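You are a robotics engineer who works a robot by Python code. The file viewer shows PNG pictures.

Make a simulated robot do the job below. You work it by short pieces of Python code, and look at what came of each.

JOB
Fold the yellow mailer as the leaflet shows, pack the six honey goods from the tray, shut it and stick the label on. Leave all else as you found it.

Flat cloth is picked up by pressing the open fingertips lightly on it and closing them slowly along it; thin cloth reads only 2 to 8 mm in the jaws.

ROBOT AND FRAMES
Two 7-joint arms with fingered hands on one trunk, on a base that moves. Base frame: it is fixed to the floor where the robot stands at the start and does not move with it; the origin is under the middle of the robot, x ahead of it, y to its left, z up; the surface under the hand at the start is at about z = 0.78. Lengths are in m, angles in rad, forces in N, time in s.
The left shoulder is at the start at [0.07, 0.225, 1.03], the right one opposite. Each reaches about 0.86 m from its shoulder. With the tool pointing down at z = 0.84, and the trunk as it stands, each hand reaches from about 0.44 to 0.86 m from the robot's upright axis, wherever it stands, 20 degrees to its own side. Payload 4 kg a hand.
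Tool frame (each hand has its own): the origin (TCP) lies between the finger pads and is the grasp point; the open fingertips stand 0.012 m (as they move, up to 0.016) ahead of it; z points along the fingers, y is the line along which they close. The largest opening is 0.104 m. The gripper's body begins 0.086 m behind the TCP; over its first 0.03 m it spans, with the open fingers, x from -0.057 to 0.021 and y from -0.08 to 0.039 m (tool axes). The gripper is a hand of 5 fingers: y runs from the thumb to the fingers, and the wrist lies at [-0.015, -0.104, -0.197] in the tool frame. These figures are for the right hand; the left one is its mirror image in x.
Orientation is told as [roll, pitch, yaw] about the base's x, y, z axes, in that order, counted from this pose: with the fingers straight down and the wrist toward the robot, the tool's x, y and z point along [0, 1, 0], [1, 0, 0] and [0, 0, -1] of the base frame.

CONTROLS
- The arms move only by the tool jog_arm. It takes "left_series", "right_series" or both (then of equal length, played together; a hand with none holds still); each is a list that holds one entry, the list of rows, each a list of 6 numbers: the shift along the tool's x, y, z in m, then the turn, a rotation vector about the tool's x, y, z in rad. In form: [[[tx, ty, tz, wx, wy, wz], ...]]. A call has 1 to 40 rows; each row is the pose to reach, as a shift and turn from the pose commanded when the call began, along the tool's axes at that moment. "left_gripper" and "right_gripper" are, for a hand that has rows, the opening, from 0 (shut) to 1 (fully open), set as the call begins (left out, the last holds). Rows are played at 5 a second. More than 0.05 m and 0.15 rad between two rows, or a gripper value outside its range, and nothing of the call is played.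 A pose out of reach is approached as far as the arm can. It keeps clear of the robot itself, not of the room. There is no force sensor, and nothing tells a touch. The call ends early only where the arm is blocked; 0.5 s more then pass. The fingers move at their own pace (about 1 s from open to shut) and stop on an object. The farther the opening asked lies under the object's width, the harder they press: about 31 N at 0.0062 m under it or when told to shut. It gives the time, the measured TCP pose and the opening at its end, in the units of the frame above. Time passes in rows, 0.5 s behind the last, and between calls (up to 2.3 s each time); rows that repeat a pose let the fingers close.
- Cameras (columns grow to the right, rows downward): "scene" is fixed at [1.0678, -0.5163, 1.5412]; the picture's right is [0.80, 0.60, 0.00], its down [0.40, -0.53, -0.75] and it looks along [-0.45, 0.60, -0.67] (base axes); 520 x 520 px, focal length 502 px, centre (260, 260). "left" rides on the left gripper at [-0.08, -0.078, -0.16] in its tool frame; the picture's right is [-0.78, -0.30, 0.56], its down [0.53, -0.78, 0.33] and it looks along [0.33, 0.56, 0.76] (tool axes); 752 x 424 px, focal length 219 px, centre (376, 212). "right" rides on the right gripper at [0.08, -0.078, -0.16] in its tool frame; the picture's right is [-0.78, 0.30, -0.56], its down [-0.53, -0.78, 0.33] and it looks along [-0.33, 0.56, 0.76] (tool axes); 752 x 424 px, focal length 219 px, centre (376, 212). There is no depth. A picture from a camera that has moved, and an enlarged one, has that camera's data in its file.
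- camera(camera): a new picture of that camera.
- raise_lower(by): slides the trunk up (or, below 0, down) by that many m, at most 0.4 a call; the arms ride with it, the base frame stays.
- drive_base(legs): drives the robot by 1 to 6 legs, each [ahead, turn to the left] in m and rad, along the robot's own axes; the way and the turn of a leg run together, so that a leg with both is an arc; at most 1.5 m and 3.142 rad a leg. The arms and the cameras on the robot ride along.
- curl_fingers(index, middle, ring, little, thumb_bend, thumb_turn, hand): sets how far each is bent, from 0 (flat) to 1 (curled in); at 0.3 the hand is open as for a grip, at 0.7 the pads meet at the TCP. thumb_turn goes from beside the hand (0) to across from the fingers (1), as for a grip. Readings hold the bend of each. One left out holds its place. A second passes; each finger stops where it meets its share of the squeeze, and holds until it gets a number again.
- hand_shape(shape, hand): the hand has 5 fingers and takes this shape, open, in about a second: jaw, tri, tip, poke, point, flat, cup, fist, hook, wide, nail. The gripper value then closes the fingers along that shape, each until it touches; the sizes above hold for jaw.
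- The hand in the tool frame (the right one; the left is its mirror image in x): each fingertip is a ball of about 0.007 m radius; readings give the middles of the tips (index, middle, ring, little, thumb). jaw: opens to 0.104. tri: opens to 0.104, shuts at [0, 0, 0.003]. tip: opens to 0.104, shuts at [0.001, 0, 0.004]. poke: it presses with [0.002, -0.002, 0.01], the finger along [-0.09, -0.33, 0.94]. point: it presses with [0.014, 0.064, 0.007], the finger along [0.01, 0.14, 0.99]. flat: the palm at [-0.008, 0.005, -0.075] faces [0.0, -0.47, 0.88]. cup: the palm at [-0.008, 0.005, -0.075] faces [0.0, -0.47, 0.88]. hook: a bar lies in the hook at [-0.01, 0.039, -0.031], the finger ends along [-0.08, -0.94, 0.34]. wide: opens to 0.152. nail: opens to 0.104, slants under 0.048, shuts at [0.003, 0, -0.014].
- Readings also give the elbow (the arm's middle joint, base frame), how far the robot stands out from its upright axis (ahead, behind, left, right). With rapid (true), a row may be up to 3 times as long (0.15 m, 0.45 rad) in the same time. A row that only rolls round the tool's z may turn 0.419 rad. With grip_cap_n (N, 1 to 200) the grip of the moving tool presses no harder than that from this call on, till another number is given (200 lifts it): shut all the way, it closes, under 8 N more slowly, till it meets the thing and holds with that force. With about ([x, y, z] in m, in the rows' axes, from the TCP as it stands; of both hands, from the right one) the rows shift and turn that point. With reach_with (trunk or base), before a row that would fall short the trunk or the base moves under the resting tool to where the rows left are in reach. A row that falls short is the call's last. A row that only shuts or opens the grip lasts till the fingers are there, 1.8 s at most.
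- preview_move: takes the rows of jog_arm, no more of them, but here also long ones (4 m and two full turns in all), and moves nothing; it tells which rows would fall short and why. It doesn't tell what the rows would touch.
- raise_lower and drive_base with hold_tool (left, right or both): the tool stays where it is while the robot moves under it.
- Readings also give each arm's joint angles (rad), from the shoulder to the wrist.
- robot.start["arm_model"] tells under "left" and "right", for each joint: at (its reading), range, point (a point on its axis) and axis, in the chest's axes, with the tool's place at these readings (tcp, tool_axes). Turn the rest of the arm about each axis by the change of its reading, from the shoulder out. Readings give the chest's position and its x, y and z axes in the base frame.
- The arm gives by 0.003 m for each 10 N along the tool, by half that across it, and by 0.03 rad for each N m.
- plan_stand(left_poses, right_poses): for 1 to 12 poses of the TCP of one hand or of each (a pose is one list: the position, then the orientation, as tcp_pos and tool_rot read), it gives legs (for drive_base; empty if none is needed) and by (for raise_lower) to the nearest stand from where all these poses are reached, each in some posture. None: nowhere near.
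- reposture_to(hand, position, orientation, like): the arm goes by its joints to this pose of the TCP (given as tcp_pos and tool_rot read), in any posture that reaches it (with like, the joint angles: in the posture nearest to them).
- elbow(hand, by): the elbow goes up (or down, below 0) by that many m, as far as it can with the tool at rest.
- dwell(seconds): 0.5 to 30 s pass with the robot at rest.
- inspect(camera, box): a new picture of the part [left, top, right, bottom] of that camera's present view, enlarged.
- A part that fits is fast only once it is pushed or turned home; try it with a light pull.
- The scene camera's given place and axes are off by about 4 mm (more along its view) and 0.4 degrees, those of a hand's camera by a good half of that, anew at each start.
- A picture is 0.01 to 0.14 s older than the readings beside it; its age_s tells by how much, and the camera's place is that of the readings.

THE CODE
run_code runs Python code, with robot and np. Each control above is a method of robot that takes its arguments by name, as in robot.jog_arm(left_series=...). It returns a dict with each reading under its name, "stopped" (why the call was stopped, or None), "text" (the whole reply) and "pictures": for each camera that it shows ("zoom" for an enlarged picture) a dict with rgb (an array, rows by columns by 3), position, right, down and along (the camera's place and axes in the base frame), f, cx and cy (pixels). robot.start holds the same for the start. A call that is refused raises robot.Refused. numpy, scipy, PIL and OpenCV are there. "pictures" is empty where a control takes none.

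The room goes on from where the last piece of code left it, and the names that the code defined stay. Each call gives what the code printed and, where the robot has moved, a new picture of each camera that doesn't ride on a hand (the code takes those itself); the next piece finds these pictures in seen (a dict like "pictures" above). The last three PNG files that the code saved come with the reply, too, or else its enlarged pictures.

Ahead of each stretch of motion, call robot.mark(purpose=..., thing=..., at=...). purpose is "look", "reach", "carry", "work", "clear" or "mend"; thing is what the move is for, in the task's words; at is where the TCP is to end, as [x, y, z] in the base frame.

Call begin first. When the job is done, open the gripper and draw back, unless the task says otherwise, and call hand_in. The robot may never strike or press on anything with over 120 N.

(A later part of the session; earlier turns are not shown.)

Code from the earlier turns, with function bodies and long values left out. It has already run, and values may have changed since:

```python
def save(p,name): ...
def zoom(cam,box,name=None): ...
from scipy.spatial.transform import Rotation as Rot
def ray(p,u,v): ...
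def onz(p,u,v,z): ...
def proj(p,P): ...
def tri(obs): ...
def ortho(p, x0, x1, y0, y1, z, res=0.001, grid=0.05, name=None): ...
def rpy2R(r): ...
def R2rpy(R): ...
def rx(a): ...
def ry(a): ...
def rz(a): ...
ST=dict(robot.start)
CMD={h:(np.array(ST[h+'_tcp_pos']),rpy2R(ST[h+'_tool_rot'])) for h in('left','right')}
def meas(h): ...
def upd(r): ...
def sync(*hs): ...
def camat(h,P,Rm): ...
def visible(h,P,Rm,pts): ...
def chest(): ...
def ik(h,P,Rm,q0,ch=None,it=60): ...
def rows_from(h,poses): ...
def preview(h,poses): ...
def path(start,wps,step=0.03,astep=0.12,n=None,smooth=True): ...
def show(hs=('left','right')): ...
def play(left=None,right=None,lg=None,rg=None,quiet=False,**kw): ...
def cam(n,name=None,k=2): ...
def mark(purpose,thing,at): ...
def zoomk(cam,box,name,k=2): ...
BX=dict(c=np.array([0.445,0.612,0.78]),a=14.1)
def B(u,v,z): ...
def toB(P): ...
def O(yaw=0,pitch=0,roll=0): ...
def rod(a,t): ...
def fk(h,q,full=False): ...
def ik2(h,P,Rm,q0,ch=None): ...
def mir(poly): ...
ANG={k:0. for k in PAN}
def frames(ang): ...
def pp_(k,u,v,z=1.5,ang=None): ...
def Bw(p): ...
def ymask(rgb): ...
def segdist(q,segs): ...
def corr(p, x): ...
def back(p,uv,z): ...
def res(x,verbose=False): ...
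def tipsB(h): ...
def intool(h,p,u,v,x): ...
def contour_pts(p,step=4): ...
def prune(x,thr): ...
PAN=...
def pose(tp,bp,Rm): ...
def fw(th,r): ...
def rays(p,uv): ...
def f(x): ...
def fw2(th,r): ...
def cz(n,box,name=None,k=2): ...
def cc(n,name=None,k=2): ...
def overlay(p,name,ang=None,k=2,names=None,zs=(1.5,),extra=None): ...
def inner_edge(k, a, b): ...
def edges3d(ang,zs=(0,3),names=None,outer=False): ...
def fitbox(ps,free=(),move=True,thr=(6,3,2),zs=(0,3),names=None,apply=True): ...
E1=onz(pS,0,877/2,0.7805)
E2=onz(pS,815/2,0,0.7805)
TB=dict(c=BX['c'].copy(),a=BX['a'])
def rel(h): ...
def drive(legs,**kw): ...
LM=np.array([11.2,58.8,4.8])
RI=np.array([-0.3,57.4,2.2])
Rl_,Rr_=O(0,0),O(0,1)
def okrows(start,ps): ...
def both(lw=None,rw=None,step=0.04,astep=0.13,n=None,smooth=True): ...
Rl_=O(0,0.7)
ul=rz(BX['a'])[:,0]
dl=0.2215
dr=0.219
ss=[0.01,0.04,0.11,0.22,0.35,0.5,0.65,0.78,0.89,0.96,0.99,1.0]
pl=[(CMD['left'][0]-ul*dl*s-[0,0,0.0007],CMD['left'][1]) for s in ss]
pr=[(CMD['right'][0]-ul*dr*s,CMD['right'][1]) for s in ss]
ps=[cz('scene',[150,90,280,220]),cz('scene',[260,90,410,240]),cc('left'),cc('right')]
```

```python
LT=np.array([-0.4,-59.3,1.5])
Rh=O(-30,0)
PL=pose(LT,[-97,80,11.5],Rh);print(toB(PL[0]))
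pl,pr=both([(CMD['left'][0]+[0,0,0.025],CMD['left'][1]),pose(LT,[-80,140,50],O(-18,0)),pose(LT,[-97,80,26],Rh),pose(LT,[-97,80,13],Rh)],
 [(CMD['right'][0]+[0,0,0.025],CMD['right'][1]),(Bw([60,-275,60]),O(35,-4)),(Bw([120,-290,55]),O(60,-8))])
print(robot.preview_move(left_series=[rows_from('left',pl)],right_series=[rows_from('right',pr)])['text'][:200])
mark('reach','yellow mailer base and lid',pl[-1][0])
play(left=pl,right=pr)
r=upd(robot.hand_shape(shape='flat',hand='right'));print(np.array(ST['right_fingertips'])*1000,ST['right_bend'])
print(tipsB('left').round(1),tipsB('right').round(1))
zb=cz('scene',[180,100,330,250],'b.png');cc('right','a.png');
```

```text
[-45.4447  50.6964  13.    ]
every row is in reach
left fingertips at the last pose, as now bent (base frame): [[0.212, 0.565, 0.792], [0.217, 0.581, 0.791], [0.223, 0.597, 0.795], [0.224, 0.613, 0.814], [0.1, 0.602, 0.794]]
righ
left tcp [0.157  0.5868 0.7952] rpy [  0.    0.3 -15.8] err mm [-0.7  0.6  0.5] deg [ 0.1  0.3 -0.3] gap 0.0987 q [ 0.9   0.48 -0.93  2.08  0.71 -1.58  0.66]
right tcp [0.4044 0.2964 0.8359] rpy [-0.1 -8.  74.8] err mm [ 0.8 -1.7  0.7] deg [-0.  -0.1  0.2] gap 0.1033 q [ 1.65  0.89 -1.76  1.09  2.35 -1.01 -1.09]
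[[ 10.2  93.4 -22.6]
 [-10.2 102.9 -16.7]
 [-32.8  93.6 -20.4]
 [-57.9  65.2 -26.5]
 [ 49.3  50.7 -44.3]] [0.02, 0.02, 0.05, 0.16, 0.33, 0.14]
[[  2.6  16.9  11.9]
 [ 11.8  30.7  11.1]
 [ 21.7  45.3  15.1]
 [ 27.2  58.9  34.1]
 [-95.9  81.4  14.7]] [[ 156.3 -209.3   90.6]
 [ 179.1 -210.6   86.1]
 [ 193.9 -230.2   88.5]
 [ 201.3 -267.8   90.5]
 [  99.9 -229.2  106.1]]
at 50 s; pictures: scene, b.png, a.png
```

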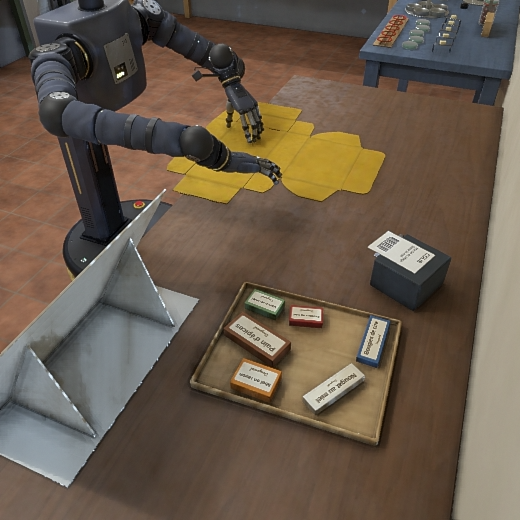

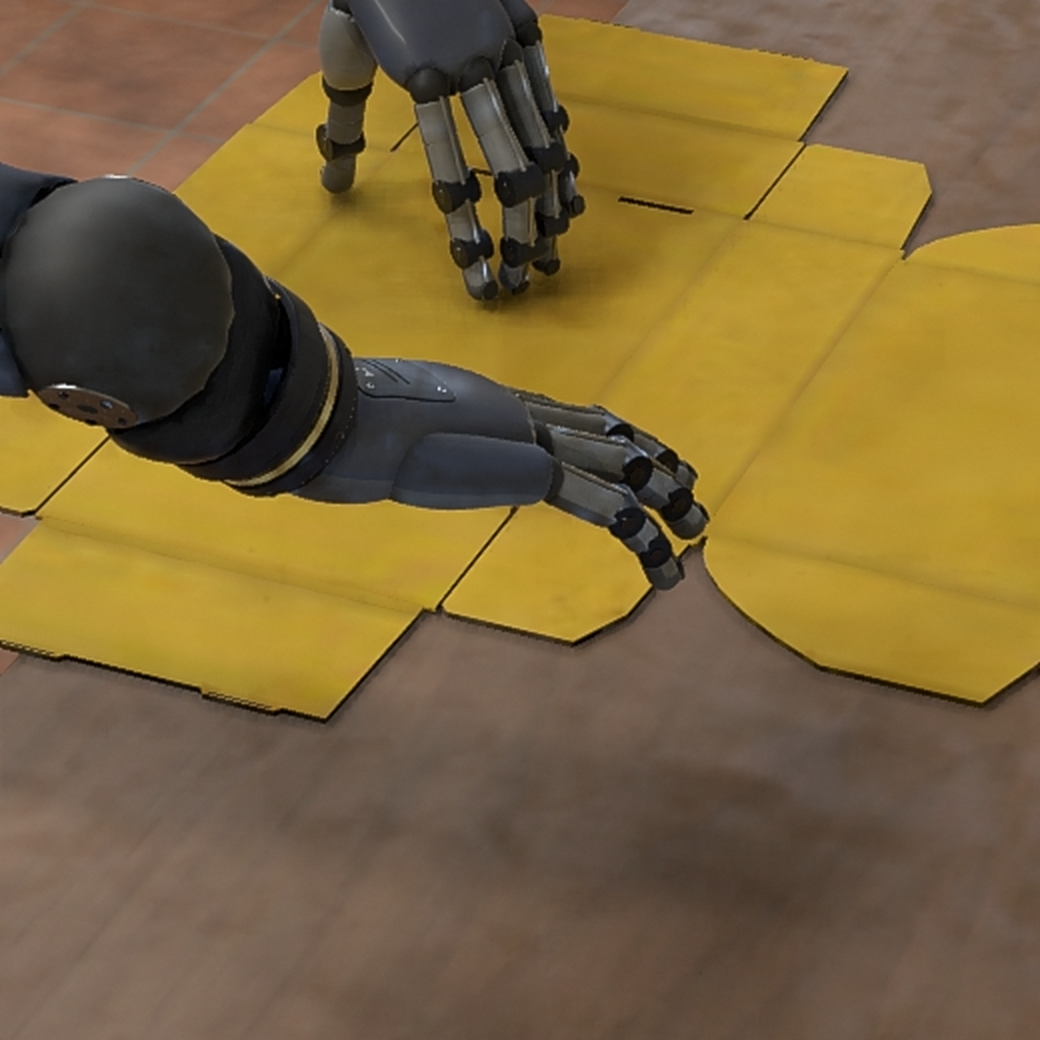

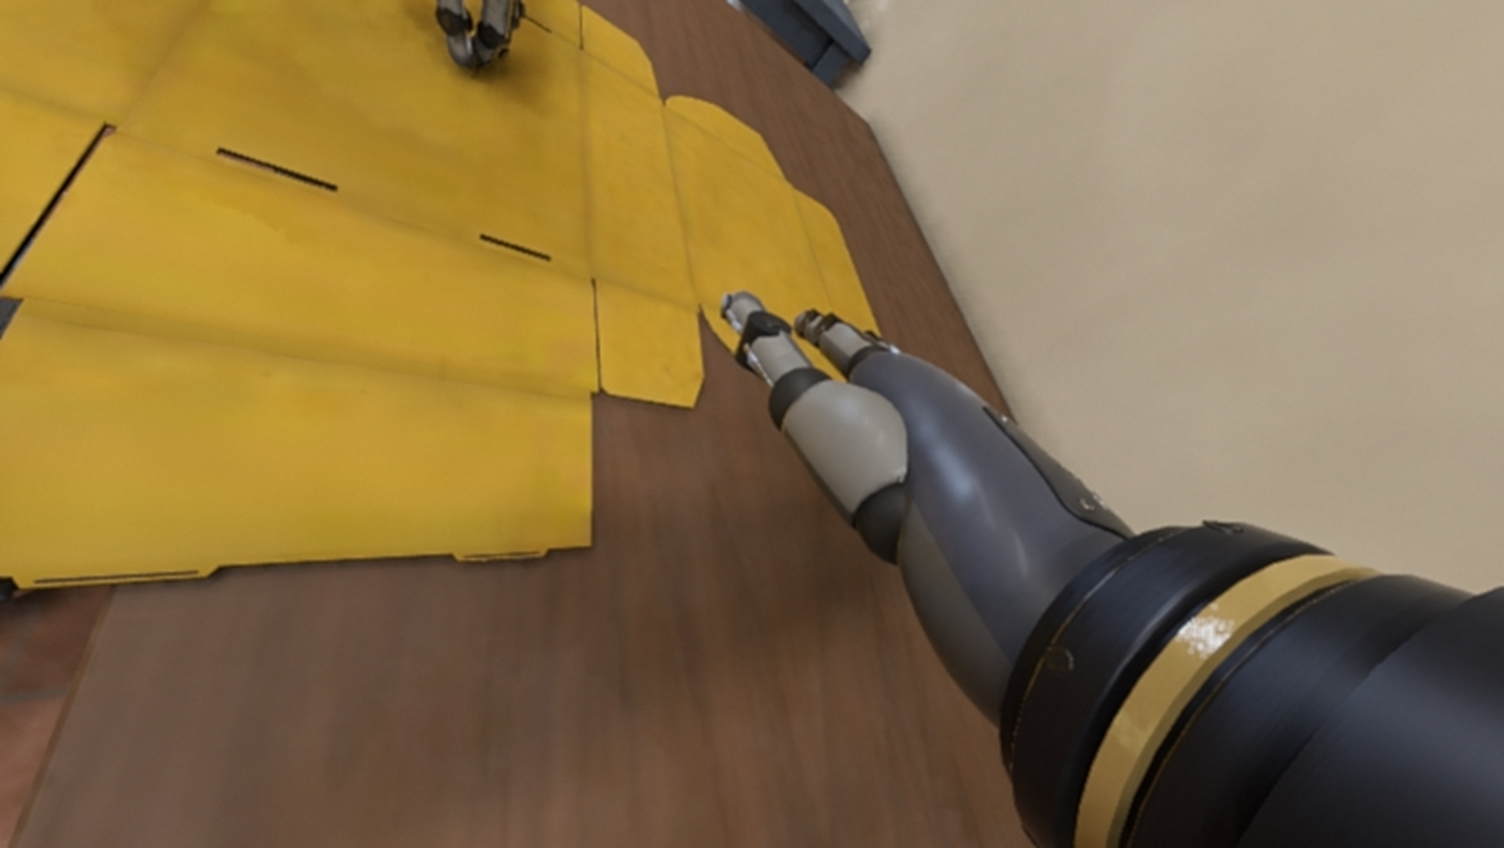

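```python
FI=np.array([10.2,93.4,-22.6])
def rotB(ax,deg,pt,ps):
    # rotate pose ps about a box-frame axis through box point pt
    Rb=rz(BX['a']);Rw=Rb@rod(np.array(ax,float)/np.linalg.norm(ax),np.radians(deg))@Rb.T;c=Bw(pt)
    return (c+Rw@(ps[0]-c),Rw@ps[1])
H0=pose(LT,[-97,80,11],Rh)
def seesaw(deg,pre):
    P,Rm=rotB([0,1,0],-deg,[-52,0,0.5],H0)
    t=toB(P+Rm@LT/1000)
    return pose(LT,t-[0,0,pre],rotB([0,1,0],-(pre+2.5)/104*57.3,[0,0,0],(P,Rm))[1])
pl=[seesaw(0,0),seesaw(0,1.5),seesaw(2,1.8),seesaw(4,1.8),seesaw(6,1.8),seesaw(8,1.8),seesaw(9,1.8),seesaw(10,1.8)]
_,pr=both(None,[pose(FI,[215,-222,45],O(60,-8)),pose(FI,[230,-216,15],O(60,-8))],n=len(pl))
print(preview('right',pr+[pose(FI,[232,-152,14],O(60,-8))])[:200])
mark('work','tip the mailer to get under the lid',pl[-1][0])
play(left=pl,right=pr)
print(tipsB('left').round(1),tipsB('right').round(1))
zb=cz('scene',[160,70,400,250],'b.png');pr_=cc('right','a.png');
```

```text
right hand would fall short: row 8 (row 8: joint 4 at its end (1 is at the shoulder); short by 0.011 m and 0.0 rad; another posture of the arm reaches the last pose; with reach_with the robot looks fo
left tcp [0.1544 0.5856 0.7953] rpy [  6.4 -10.2 -16.2] err mm [-0.7  0.1  1.4] deg [ 0.2  0.4 -0.1] gap 0.0975 q [ 0.84  0.52 -1.01  2.22  0.45 -1.51  0.71]
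right tcp [0.473  0.3047 0.7673] rpy [ 0.  -8.  74.8] err mm [-4.5 -3.9  7.5] deg [ 0.  -0.   0.2] gap 0.0001 q [ 1.44  0.42 -1.62  0.16  2.45 -1.29 -1.48]
[[ -2.2  17.   21.9]
 [  6.9  30.8  23.2]
 [ 15.7  45.4  29.3]
 [ 16.9  58.9  49.1]
 [-98.6  82.8   3.7]] [[ 224.1 -215.6   24.4]
 [ 248.8 -218.    20.6]
 [ 263.2 -237.2   24.8]
 [ 271.2 -268.3   33.5]
 [ 178.  -236.9   41.6]]
at 54 s; pictures: scene, b.png, a.png
```

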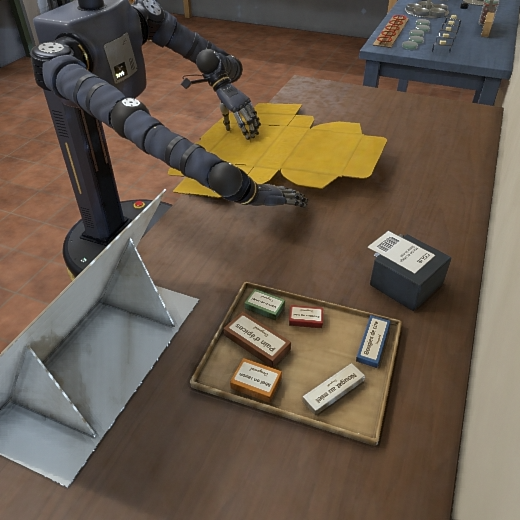

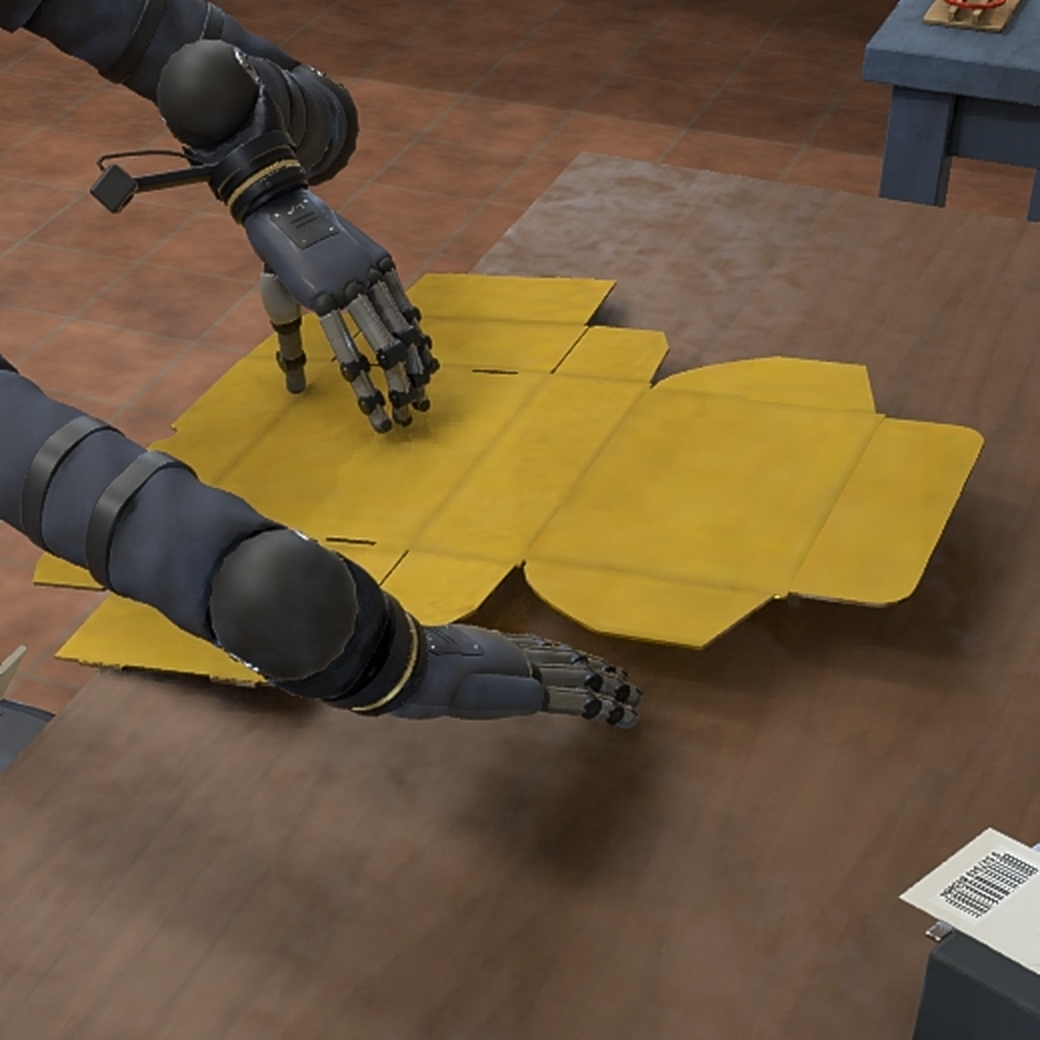

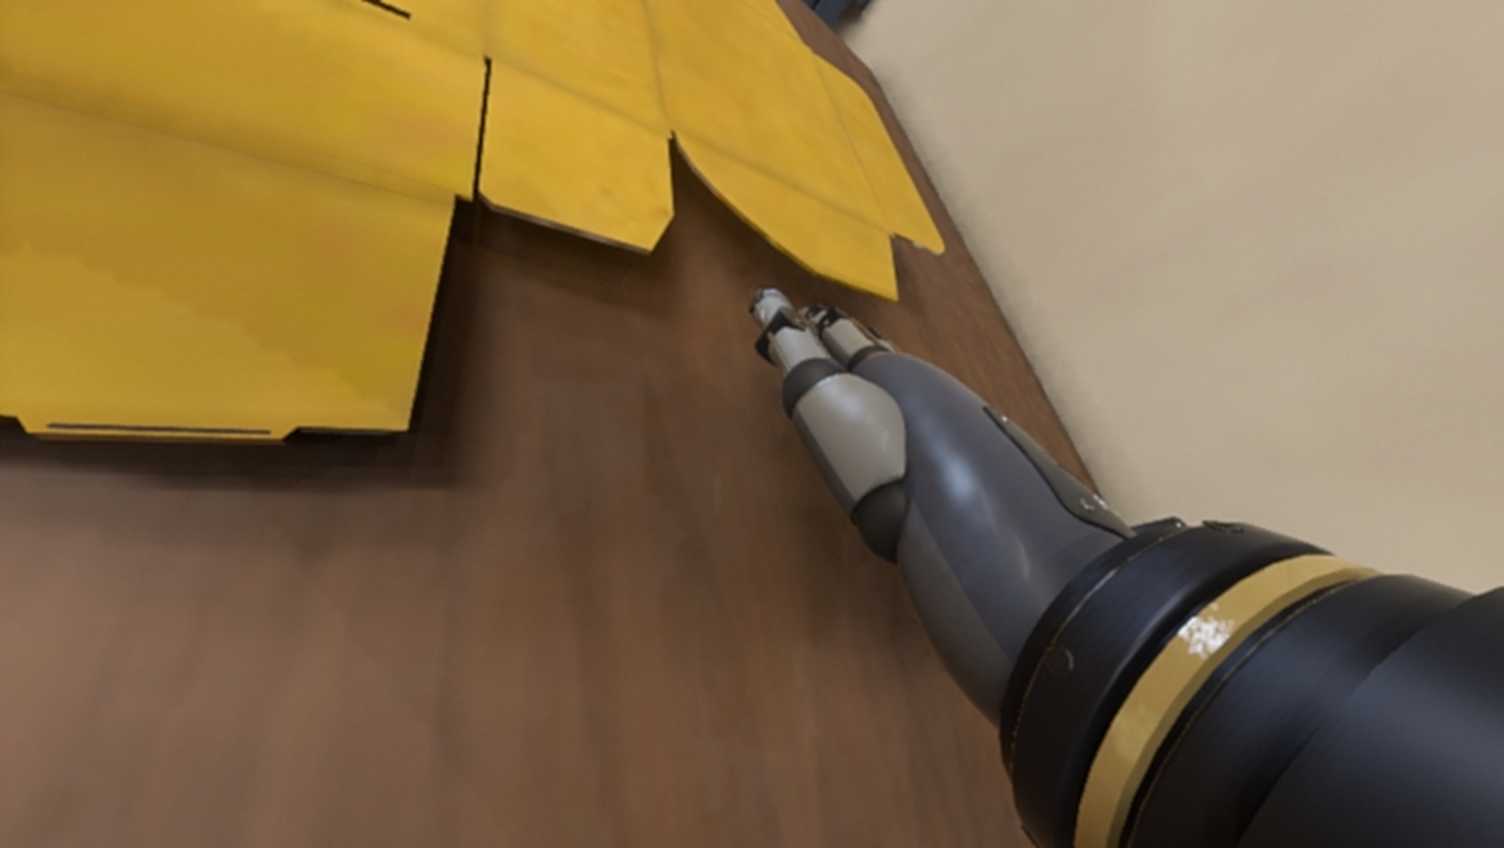

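```python
sync('right')
def T2(*obs):
    X,e=tri([(p,u/2,v/2) for p,u,v in obs]);return toB(X).round(1),np.round(np.array(e)*1000,1)
print(T2((zb,600,632),(pr_,812,272)),T2((zb,702,647),(pr_,897,298)),T2((zb,523,563),(pr_,673,133)),T2((zb,778,596),(pr_,893,235)))
print(np.array(ST['right_fingertips'])*1000,ST['right_bend'],toB(ST['right_elbow']),toB(ST['chest position']))
pr=path(CMD['right'],[pose(FI,[226,-152,24],O(60,-8))],step=0.02)
print(preview('right',pr)[:300])
```

```text
(array([ 229.5, -185.8,   31.2]), array([1.4, 1.4])) (array([ 293. , -187.8,   39.1]), array([2.6, 2.6])) (array([ 157.6, -125.2,   28.2]), array([1.8, 1.8])) (array([ 320.3, -123.7,   42.4]), array([2.1, 2.1]))
[[ 11.9  96.  -24.1]
 [-10.7 105.6 -19. ]
 [-32.7  96.8 -24.4]
 [-55.2  75.2 -36.3]
 [ 41.3  57.4 -47. ]] [0.0, 0.0, 0.01, 0.0, 0.7, 0.0] [-155.8122 -326.3141  209.7   ] [-532.7489   17.1923  250.    ]
every row is in reach
right fingertips at the last pose, as now bent (base frame): [[0.471, 0.462, 0.806], [0.496, 0.466, 0.803], [0.514, 0.451, 0.806], [0.529, 0.422, 0.815], [0.432, 0.429, 0.823]]
at 56 s; pictures: scene
```

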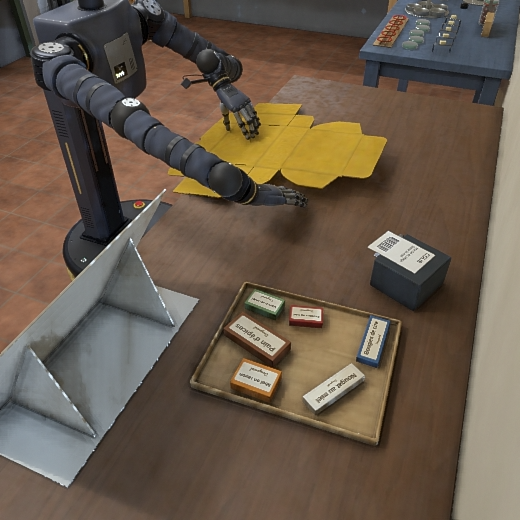

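```python
FI=np.array([11.9,96,-24.1])
Rq=O(58,-8)
pr=[pose(FI,[221,-212,17],O(59,-8)),pose(FI,[220,-200,14],Rq),pose(FI,[221,-180,14],Rq),pose(FI,[222,-162,14],Rq),pose(FI,[222,-152,15],Rq)]
pl=[seesaw(10.5,1.8),seesaw(11,1.8),seesaw(11.5,1.8),seesaw(11.5,1.8),seesaw(11.5,1.8)]
Rhold=rotB([0,1,0],3.6,[0,0,0],H0)[1]
HOLD=pose(LT,[-97,80,15],Rhold);print(toB(HOLD[0]+HOLD[1]@LM/1000))
pl+=[seesaw(8,1.5),seesaw(5,1),seesaw(2,0),pose(LT,[-97,80,14],rotB([0,1,0],1.5,[0,0,0],H0)[1]),HOLD]
pr+=[pose(FI,[222,-151,z],Rq) for z in(16,18,20,22,24)]
t=robot.preview_move(left_series=[rows_from('left',pl)],right_series=[rows_from('right',pr)])['text'];print(t[:200])
if t.startswith('every'):
    mark('work','fold back wall and lid up',pr[-1][0])
    play(left=pl,right=pr)
    print(tipsB('left').round(1),tipsB('right').round(1))
    zb=cz('scene',[160,70,400,250],'b.png');pr_=cc('right','a.png');pl_=cc('left','c.png')
```

```text
[10.6571 30.9959  4.9203]
every row is in reach
left fingertips at the last pose, as now bent (base frame): [[0.212, 0.565, 0.788], [0.217, 0.581, 0.787], [0.223, 0.597, 0.789], [0.225, 0.613, 0.808], [0.102, 0.602, 0.796]]
ri
left tcp [0.1597 0.5876 0.7979] rpy [ -1.6   2.5 -15.2] err mm [2.  1.4 4.4] deg [ 0.  -0.7  0.2] gap 0.0987 q [ 0.92  0.46 -0.92  2.05  0.76 -1.6   0.66]
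right tcp [0.4507 0.3674 0.7658] rpy [ 0.  -7.5 72.4] err mm [-0.5  0.2 -1.2] deg [-0.5  0.1 -0.2] gap 0.0958 q [ 1.46  0.59 -1.66  0.73  2.33 -0.97 -1.15]
[[  3.9  17.9  12.6]
 [ 15.1  32.2  12.3]
 [ 22.8  46.5  14.8]
 [ 29.1  60.2  33.6]
 [-95.2  81.2  19.5]] [[ 222.6 -152.4   20.6]
 [ 247.3 -153.7   19.5]
 [ 260.1 -173.7   22.4]
 [ 267.  -205.1   31.4]
 [ 175.1 -169.8   39.7]]
at 60 s; pictures: scene, b.png, a.png, c.png
```

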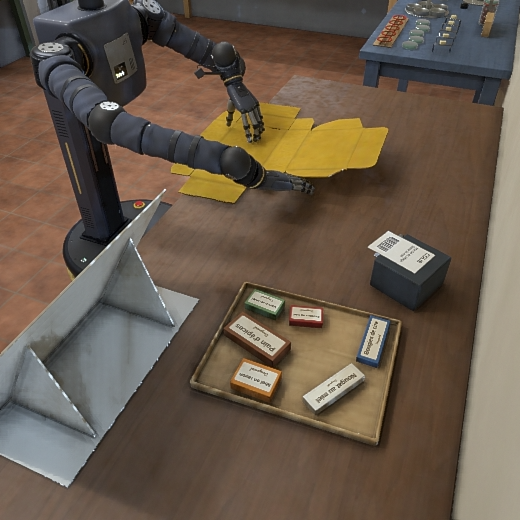

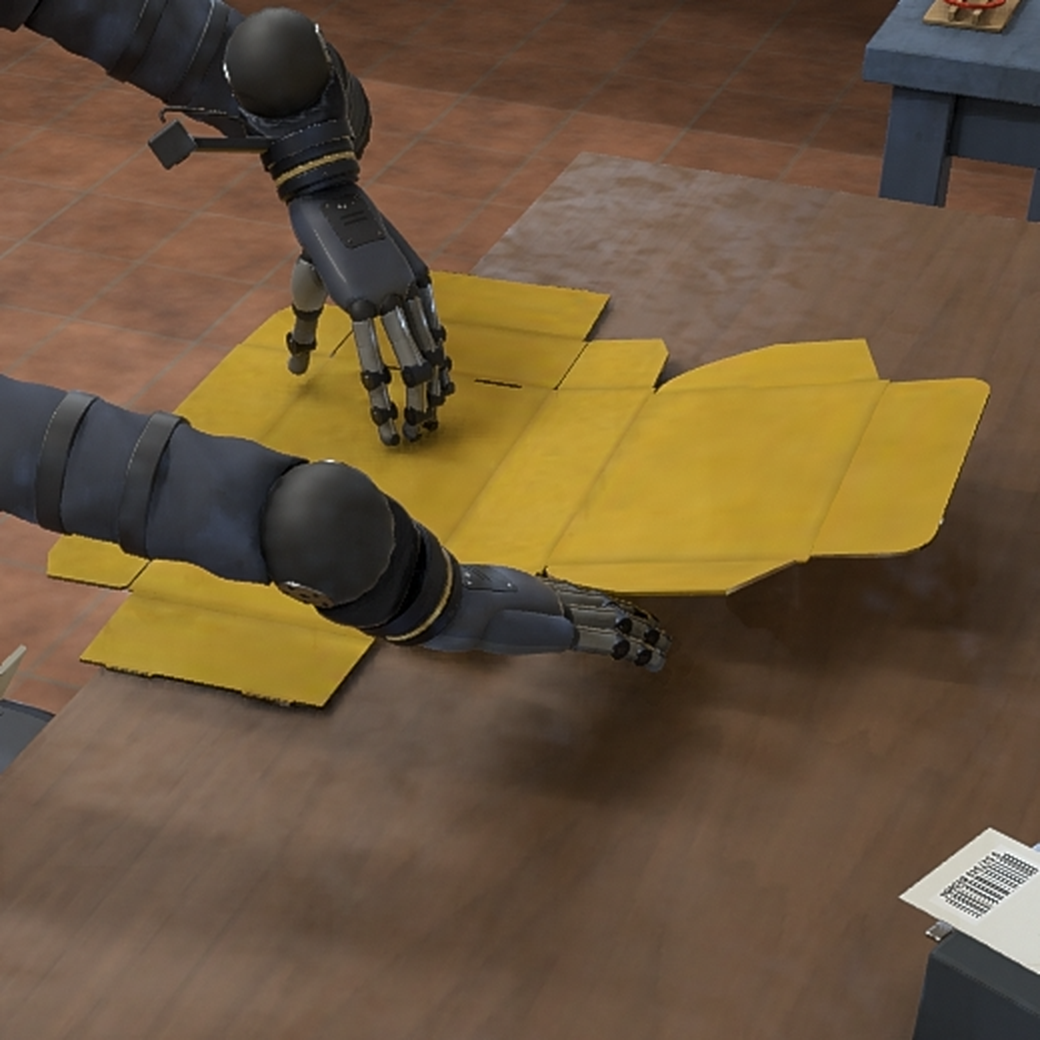

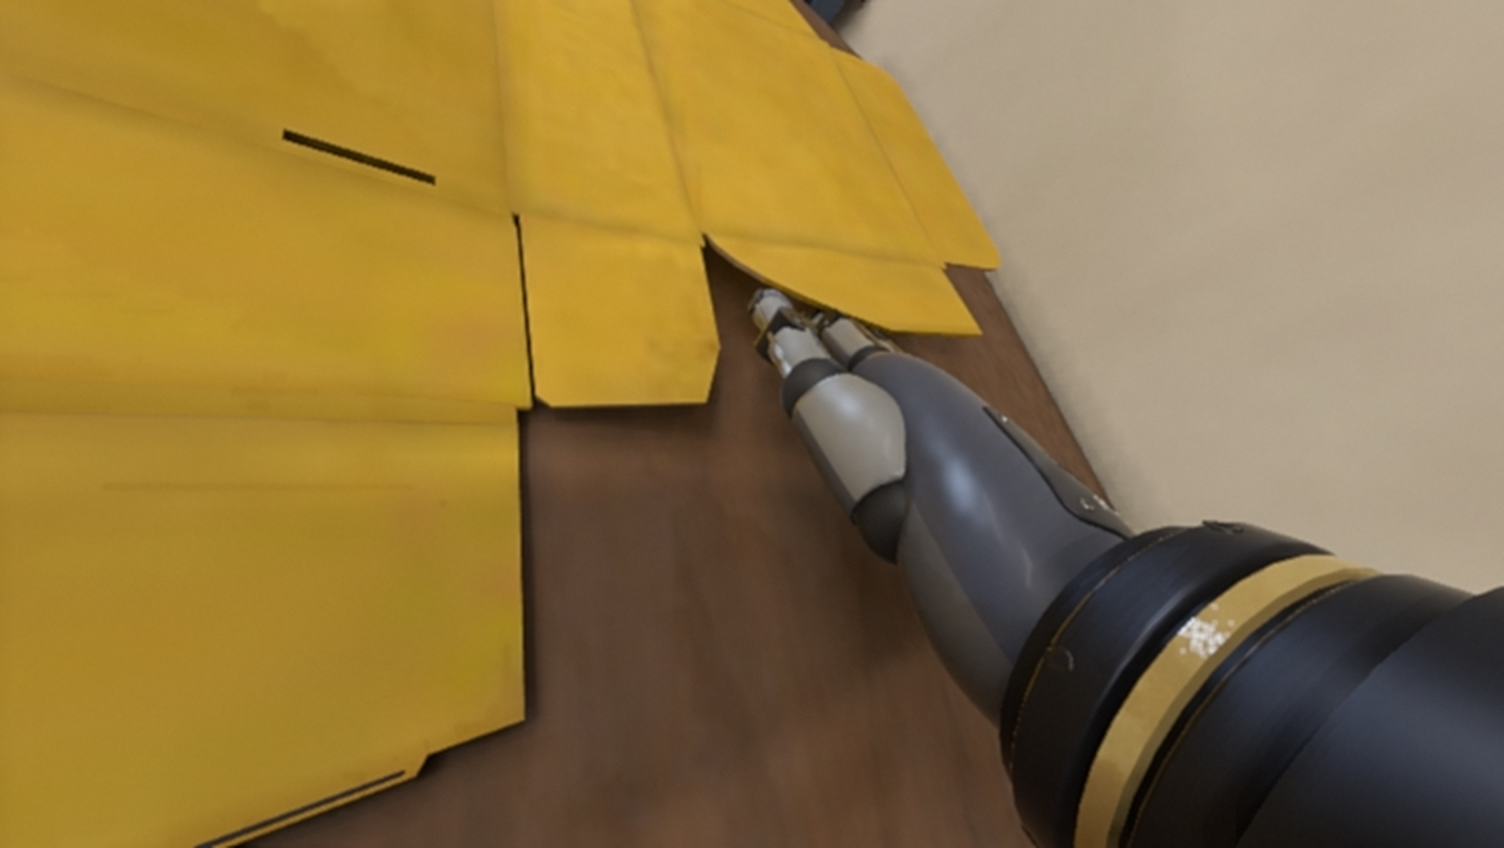

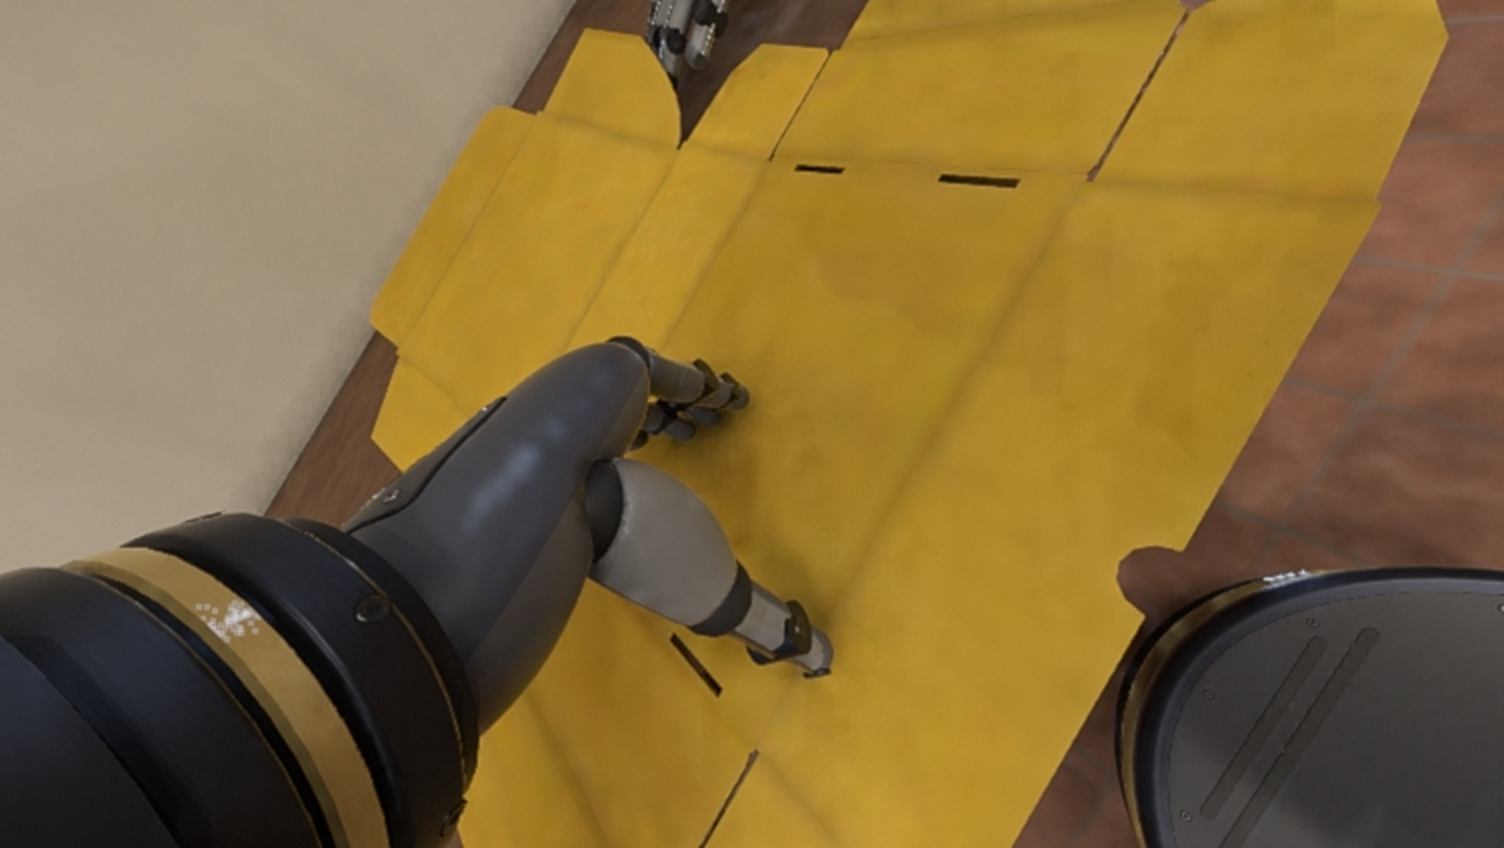

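```python
ANG['tilt']=0.;ANG['roll']=0.;FULC=[-52.]
def frames(ang):
    F={}
    for k,(par,hp,d,poly) in PAN.items():
        if par is None:
            Rt=rod(np.array([0,-1.,0]),np.radians(ang.get('tilt',0)));p=np.array([FULC[0],0,0])
            Rr=rod(np.array([-1.,0,0]),np.radians(ang.get('roll',0)));q=np.array([0,134. if ang.get('roll',0)>0 else -134.,0])
            F[k]=(Rt@Rr,p-Rt@p+Rt@(q-Rr@q));continue
        ax=np.cross([d[0],d[1],0],[0,0,1.]);Ri=rod(ax,np.radians(ang.get(k,0)));p=np.array([hp[0],hp[1],1.5])
        Rp,tp=F[par];F[k]=(Rp@Ri,tp+Rp@(p-Ri@p))
    return F
ANG.update(back=10,lid=2,dustR=10,tilt=1)
fitbox([zb,pr_,pl_],free=('back','lid','dustR','tilt'),thr=(20,12,6,3,2),zs=(3,))
overlay(zb,'a.png',zs=(3,));overlay(pr_,'b.png',zs=(3,));print(BX,toB(E1),toB(E2))
print(tipsB('left').round(1),tipsB('right').round(1))
```

```text
fit dxy,da [-0.82  7.16  1.97] {'back': 10.4, 'lid': 2.5, 'dustR': 16.5, 'tilt': 0.6} n [178, 208, 251] of [385, 264, 429] med 0.78
{'c': array([0.2136, 0.5557, 0.7802]), 'a': np.float64(16.554329865615934)} [ -60.4872 -204.0501    0.3   ] [-40.8357 327.2496   0.3   ]
[[  3.2  10.6  12.6]
 [ 14.9  24.6  12.3]
 [ 23.2  38.6  14.8]
 [ 29.8  52.   33.6]
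 [-93.7  77.4  19.5]] [[ 216.  -167.    20.6]
 [ 240.6 -169.2   19.5]
 [ 252.8 -189.6   22.4]
 [ 258.5 -221.2   31.4]
 [ 167.9 -182.9   39.7]]
at 60 s; pictures: a.png, b.png
```

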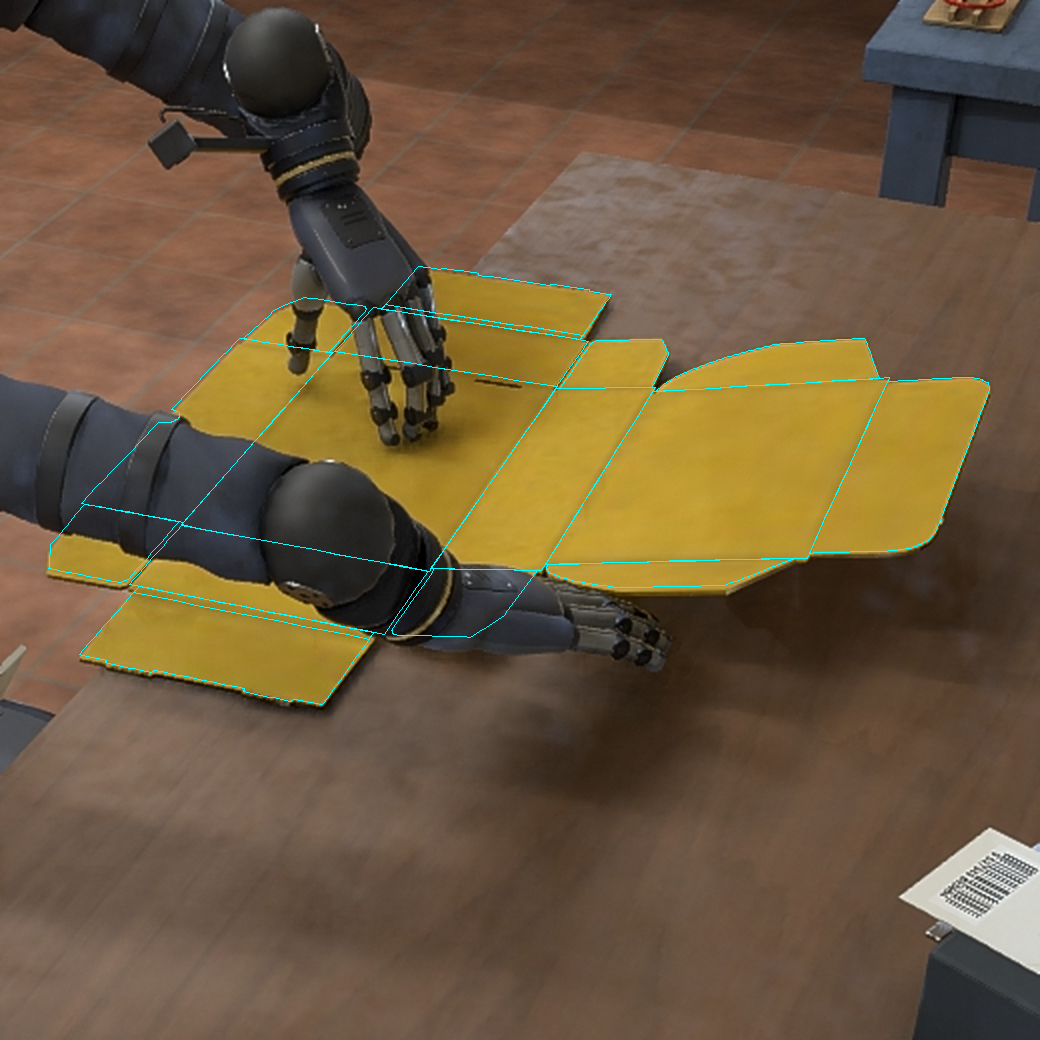

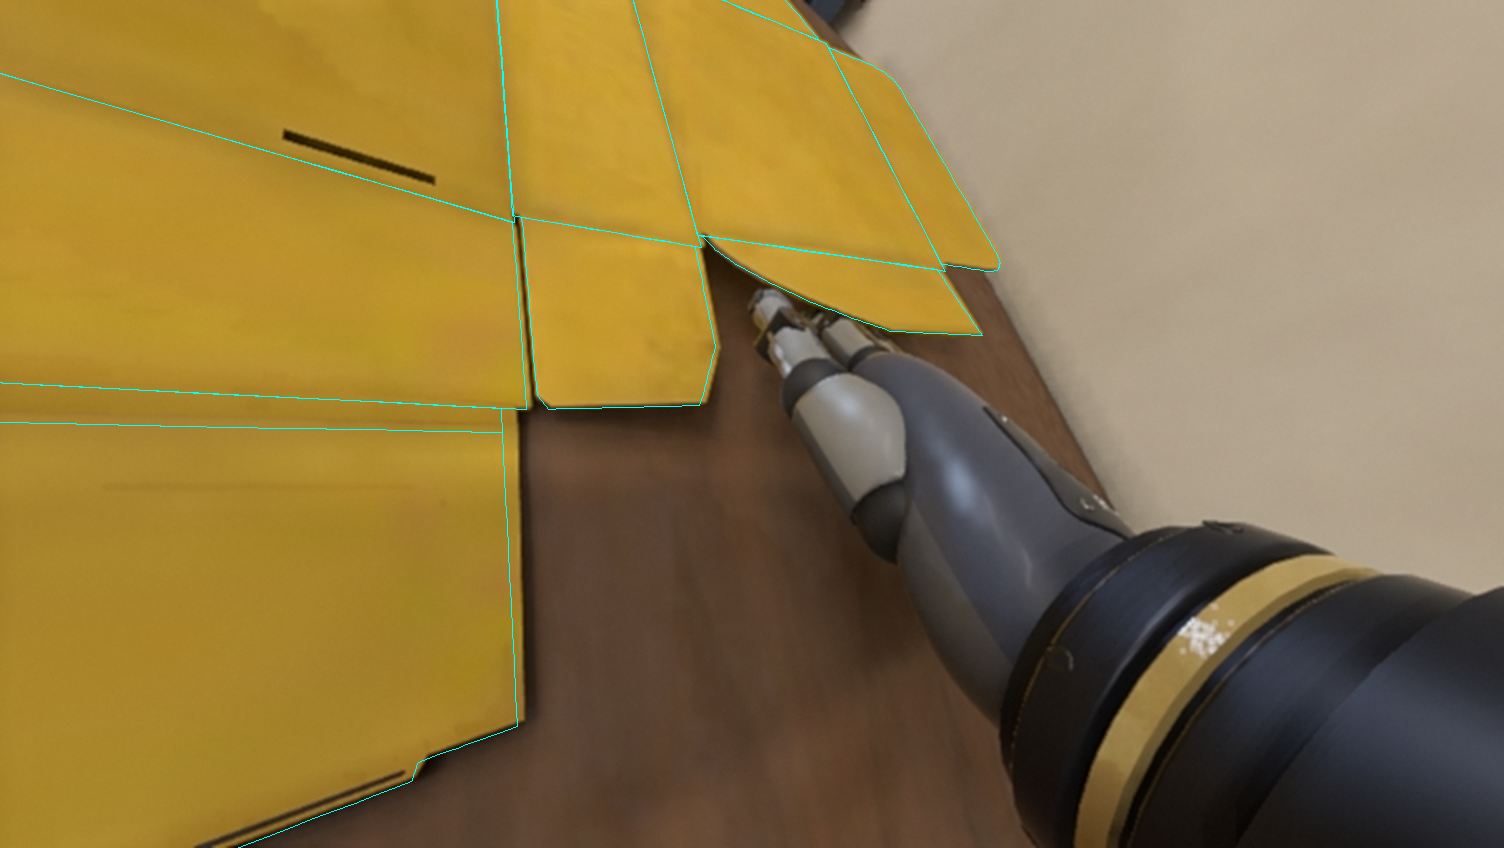

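```python
def chain(h,p,tip,pxs,lens):
    P,Rm=meas(h);out=[np.array(tip,float)]
    for (u,v),l in zip(pxs,lens):
        o,d=ray(p,u/2,v/2);o=Rm.T@(o-P)*1000;d=Rm.T@d
        b=(out[-1]-o)@d;c=((out[-1]-o)@(out[-1]-o))-l*l;disc=max(b*b-c,0)
        out.append(o+d*(b-np.sqrt(disc)))
    return np.array(out)
TCH=chain('right',pr_,[41.3,57.4,-47],[(781,333),(808,382),(882,520)],[20,30,45]);print(TCH)
MCP=np.array([[14,32,-83],[-8,36,-86],[-28,33,-85],[-46,24,-80.]])
FL=np.array([[46,26,17.5],[50,30,18],[47,28,17.5],[38,21,16]])
def finger_chain(i,tip):
    m=MCP[i];d=np.array(tip)-m;L=np.linalg.norm(d);l=FL[i]
    bs=np.linspace(0,1.7,60);ex=l[0]+l[1]*np.cos(bs)+l[2]*np.cos(1.7*bs);ey=l[1]*np.sin(bs)+l[2]*np.sin(1.7*bs)
    j=np.argmin(np.abs(np.hypot(ex,ey)-L));b=bs[j];a0=-np.arctan2(ey[j],ex[j])
    e1=d/L;e2=np.cross([1,0,0],e1);e2/=np.linalg.norm(e2)
    pts=[m]
    for k,a in enumerate((a0,a0+b,a0+1.7*b)): pts.append(pts[-1]+l[k]*(np.cos(a)*e1+np.sin(a)*e2))
    pts[-1]=np.array(tip,float);return np.array(pts)
def handmodel(h,tips=None):
    t=np.array(ST[h+'_fingertips'])*1000 if tips is None else np.array(tips,float)
    if h=='left': t=t*[-1,1,1]
    S=[]
    def cap(name,a,b,r0,r1,n=5):
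        for s in np.linspace(0,1,n): S.append((name,np.array(a)*(1-s)+np.array(b)*s,r0*(1-s)+r1*s))
    for i,nm in enumerate(('index','middle','ring','little')):
        c=finger_chain(i,t[i]);cap(nm+'P',c[0],c[1],10,9);cap(nm+'M',c[1],c[2],9,8,4);cap(nm+'D',c[2],c[3],8,7,3)
        cap('palm',MCP[i]+[0,-6,-3],[MCP[i][0]*0.6-4,-45,-122],13,18,6)
    if t[4][0]>25: c=TCH[::-1].copy();c[-1]=t[4]
    else:
        cm=np.array([0,-45,-93.]);y=t[4][1];z=t[4][2]
        if z<-8: c=np.array([cm,[0,y-22,-46],[0,y-22,z-7],t[4]])
        else: c=np.array([cm,[0,-48+(y+59)*0.35,-46],[0,y+4-(y+59)*0.33,z-19],t[4]])
    cap('thenar',c[0],c[1],15,12);cap('thumbP',c[1],c[2],10,9,4);cap('thumbD',c[2],c[3],9,7.5,3)
    cap('wrist',[-15,-55,-132],[-15,-104,-197],36,45,4);cap('camera',[80,-78,-160],[84,-85,-170],24,24,2);cap('camarm',[20,-75,-155],[75,-80,-165],8,8,4)
    P=np.array([s[1] for s in S])
    if h=='left': P=P*[-1,1,1]
    return [s[0] for s in S],P,np.array([s[2] for s in S])
def hand_pts(hm,ps): return toB(ps[0]+hm[1]@ps[1].T/1000)
from matplotlib.path import Path as MPath
```

```text
[[ 41.3     57.4    -47.    ]
 [ 37.9635  41.2218 -58.2753]
 [ 29.3324  16.0573 -72.1409]
 [ -1.4349 -16.526  -80.0646]]
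Traceback (most recent call last):
  File "code45", line 40, in <module>
    from matplotlib.path import Path as MPath
ModuleNotFoundError: No module named 'matplotlib'
at 60 s; pictures: none, as the robot has not moved
```

```python
def inpoly(q,poly):
    x,y=q[:,0],q[:,1];ins=np.zeros(len(q),bool);n=len(poly)
    for i in range(n):
        (x1,y1),(x2,y2)=poly[i],poly[(i+1)%n]
        ins^=((y1>y)!=(y2>y))&(x<(x2-x1)*(y-y1)/(y2-y1+1e-12)+x1)
    return ins
PSEG={k:np.array([(v[3][i],v[3][(i+1)%len(v[3])]) for i in range(len(v[3]))],float) for k,v in PAN.items()}
def clearance(hm,ps,ang=None,table=True):
    # returns {(part,panel):signed gap}
    X=hand_pts(hm,ps);F=frames(ang or ANG);out={}
    for k in PAN:
        Rr,t=F[k];q=(X-t)@Rr;dz=q[:,2]-1.5
        d2=np.where(inpoly(q,PAN[k][3]),0,segdist(q[:,:2],PSEG[k]))
        g=np.hypot(d2,dz)-1.5-hm[2]
        for nm,gg,z in zip(hm[0],g,dz):
            if gg<out.get((nm,k),(1e9,))[0]: out[(nm,k)]=(gg,z)
    if table:
        Wd=Bw(X);ut=((Wd-TB['c'])@rz(TB['a']))[:,0]*1000+292
        g=np.hypot(np.minimum(ut,0),np.maximum(X[:,2]-0.6,0))-hm[2]
        for nm,gg in zip(hm[0],g):
            if gg<out.get((nm,'table'),(1e9,))[0]: out[(nm,'table')]=(gg,1)
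    return out
def near(hm,ps,ang=None,lim=6,n=8):
    c=clearance(hm,ps,ang);return ' '.join('%s-%s:%.0f%s'%(a,b,g,'i' if z>0 else 'o') for (a,b),(g,z) in sorted(c.items(),key=lambda x:x[1][0])[:n] if g<lim)
def handgap(hl,psl,hr,psr):
    A=hand_pts(hl,psl);Bq=hand_pts(hr,psr);D=np.linalg.norm(A[:,None]-Bq,axis=-1)-hl[2][:,None]-hr[2]
    i,j=np.unravel_index(D.argmin(),D.shape);return round(D[i,j]),hl[0][i],hr[0][j]
HF=handmodel('right',[[11.9,96,-24.1],[-10.7,105.6,-19],[-32.7,96.8,-24.4],[-55.2,75.2,-36.3],[41.3,57.4,-47]])
HL=handmodel('left')
print(near(handmodel('right'),meas('right'),lim=10));print(near(HL,meas('left')))
def lidpose(th,r,v,back,yaw,pit,roll=0):
    t=np.radians(th);p=[87.8+r*np.cos(t)+back*np.sin(t),v,1.5+r*np.sin(t)-back*np.cos(t)]
    Rm=O(yaw,pit)
    if roll:
        ax=Rm@np.array([0,0.73,0.68]);Rm=rod(ax/np.linalg.norm(ax),np.radians(roll))@Rm
    return pose(FI,p,Rm)
LP=[(20,140,-158,14,62,-15,0),(30,145,-148,13,66,-22,0),(45,150,-140,12,72,-25,0),(60,150,-135,11,80,-25,0),(75,150,-135,10,88,-25,0),(90,150,-135,10,92,-25,0),(105,150,-135,10,92,-25,0),(115,150,-135,10,92,-25,0)]
q=ST['right_joint angles']
for a in LP:
    ps=lidpose(*a);q,e,el=ik2('right',*ps,q);an=dict(ANG,back=a[0]-1,lid=2,dustR=14,tilt=0)
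    print(a,q.round(1),round(e,3),toB(el).round(),near(HF,ps,an),'|',near(HL,meas('left'),an,lim=15,n=5))
```

```text
indexM-dustR:-6o middleM-dustR:-4o indexD-dustR:-1o middleP-dustR:0o indexP-dustR:7i ringM-dustR:7o middleD-dustR:7o
middleD-base:2i indexD-base:2i ringD-base:4i middleD-table:5i indexD-table:5i
(20, 140, -158, 14, 62, -15, 0) [ 1.3  0.3 -0.5  0.2  1.4 -1.3 -1.4] 0.001 [-164. -301.  184.] indexM-dustR:-8o indexP-dustR:-6i middleP-dustR:-3o middleM-dustR:-3o indexD-dustR:1o | middleD-base:2i indexD-base:3i middleD-table:5i ringD-base:5i indexD-table:5i
(30, 145, -148, 13, 66, -22, 0) [ 1.3  0.3 -0.3  0.2  1.4 -1.4 -1.6] 0.007 [-160. -296.  194.] indexP-dustR:-9i indexM-dustR:-9i middleP-dustR:-1o indexD-dustR:-1o thumbD-dustR:-1i middleM-dustR:0o | middleD-base:2i indexD-base:3i middleD-table:5i ringD-base:5i indexD-table:5i
(45, 150, -140, 12, 72, -25, 0) [ 1.4  0.3 -0.3  0.1  1.4 -1.5 -1.6] 0.01 [-158. -297.  207.] indexP-dustR:-11i indexM-dustR:-10o indexD-dustR:-1o thumbD-dustR:-1i middleP-dustR:4o | middleD-base:2i indexD-base:3i middleD-table:5i ringD-base:5i indexD-table:5i
(60, 150, -135, 11, 80, -25, 0) [ 1.4  0.3 -0.4  0.1  1.5 -1.6 -1.6] 0.012 [-157. -297.  222.] indexP-dustR:-5o indexM-dustR:-5o thumbD-dustR:-1i indexD-dustR:-0o thumbP-dustR:2i | middleD-base:2i indexD-base:3i middleD-table:5i ringD-base:5i indexD-table:5i
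(75, 150, -135, 10, 88, -25, 0) [ 1.5  0.3 -0.5  0.1  1.6 -1.8 -1.7] 0.011 [-156. -297.  231.] thumbD-dustR:-6i thumbP-dustR:-1i indexM-dustR:3o indexD-dustR:3o indexP-dustR:4o | middleD-base:2i indexD-base:3i middleD-table:5i ringD-base:5i indexD-table:5i
(90, 150, -135, 10, 92, -25, 0) [ 1.4  0.4 -0.8  0.4  2.  -1.8 -1.6] 0.0 [-171. -331.  206.] thumbD-dustR:-9o thumbP-dustR:0o indexD-dustR:4o | middleD-base:2i indexD-base:3i middleD-table:5i ringD-base:5i indexD-table:5i
(105, 150, -135, 10, 92, -25, 0) [ 1.2  0.6 -0.8  0.9  2.1 -1.6 -1.4] 0.0 [-212. -388.  171.] thumbD-dustR:-8i thumbP-dustR:1o indexD-dustR:4o | middleD-base:2i indexD-base:3i middleD-table:5i ringD-base:5i indexD-table:5i
(115, 150, -135, 10, 92, -25, 0) [ 1.1  0.7 -0.8  1.   2.1 -1.6 -1.3] 0.0 [-235. -410.  156.] thumbD-dustR:-8o thumbP-dustR:3o indexD-dustR:4o | middleD-base:2i indexD-base:3i middleD-table:5i ringD-base:5i indexD-table:5i
at 60 s; pictures: none, as the robot has not moved
```

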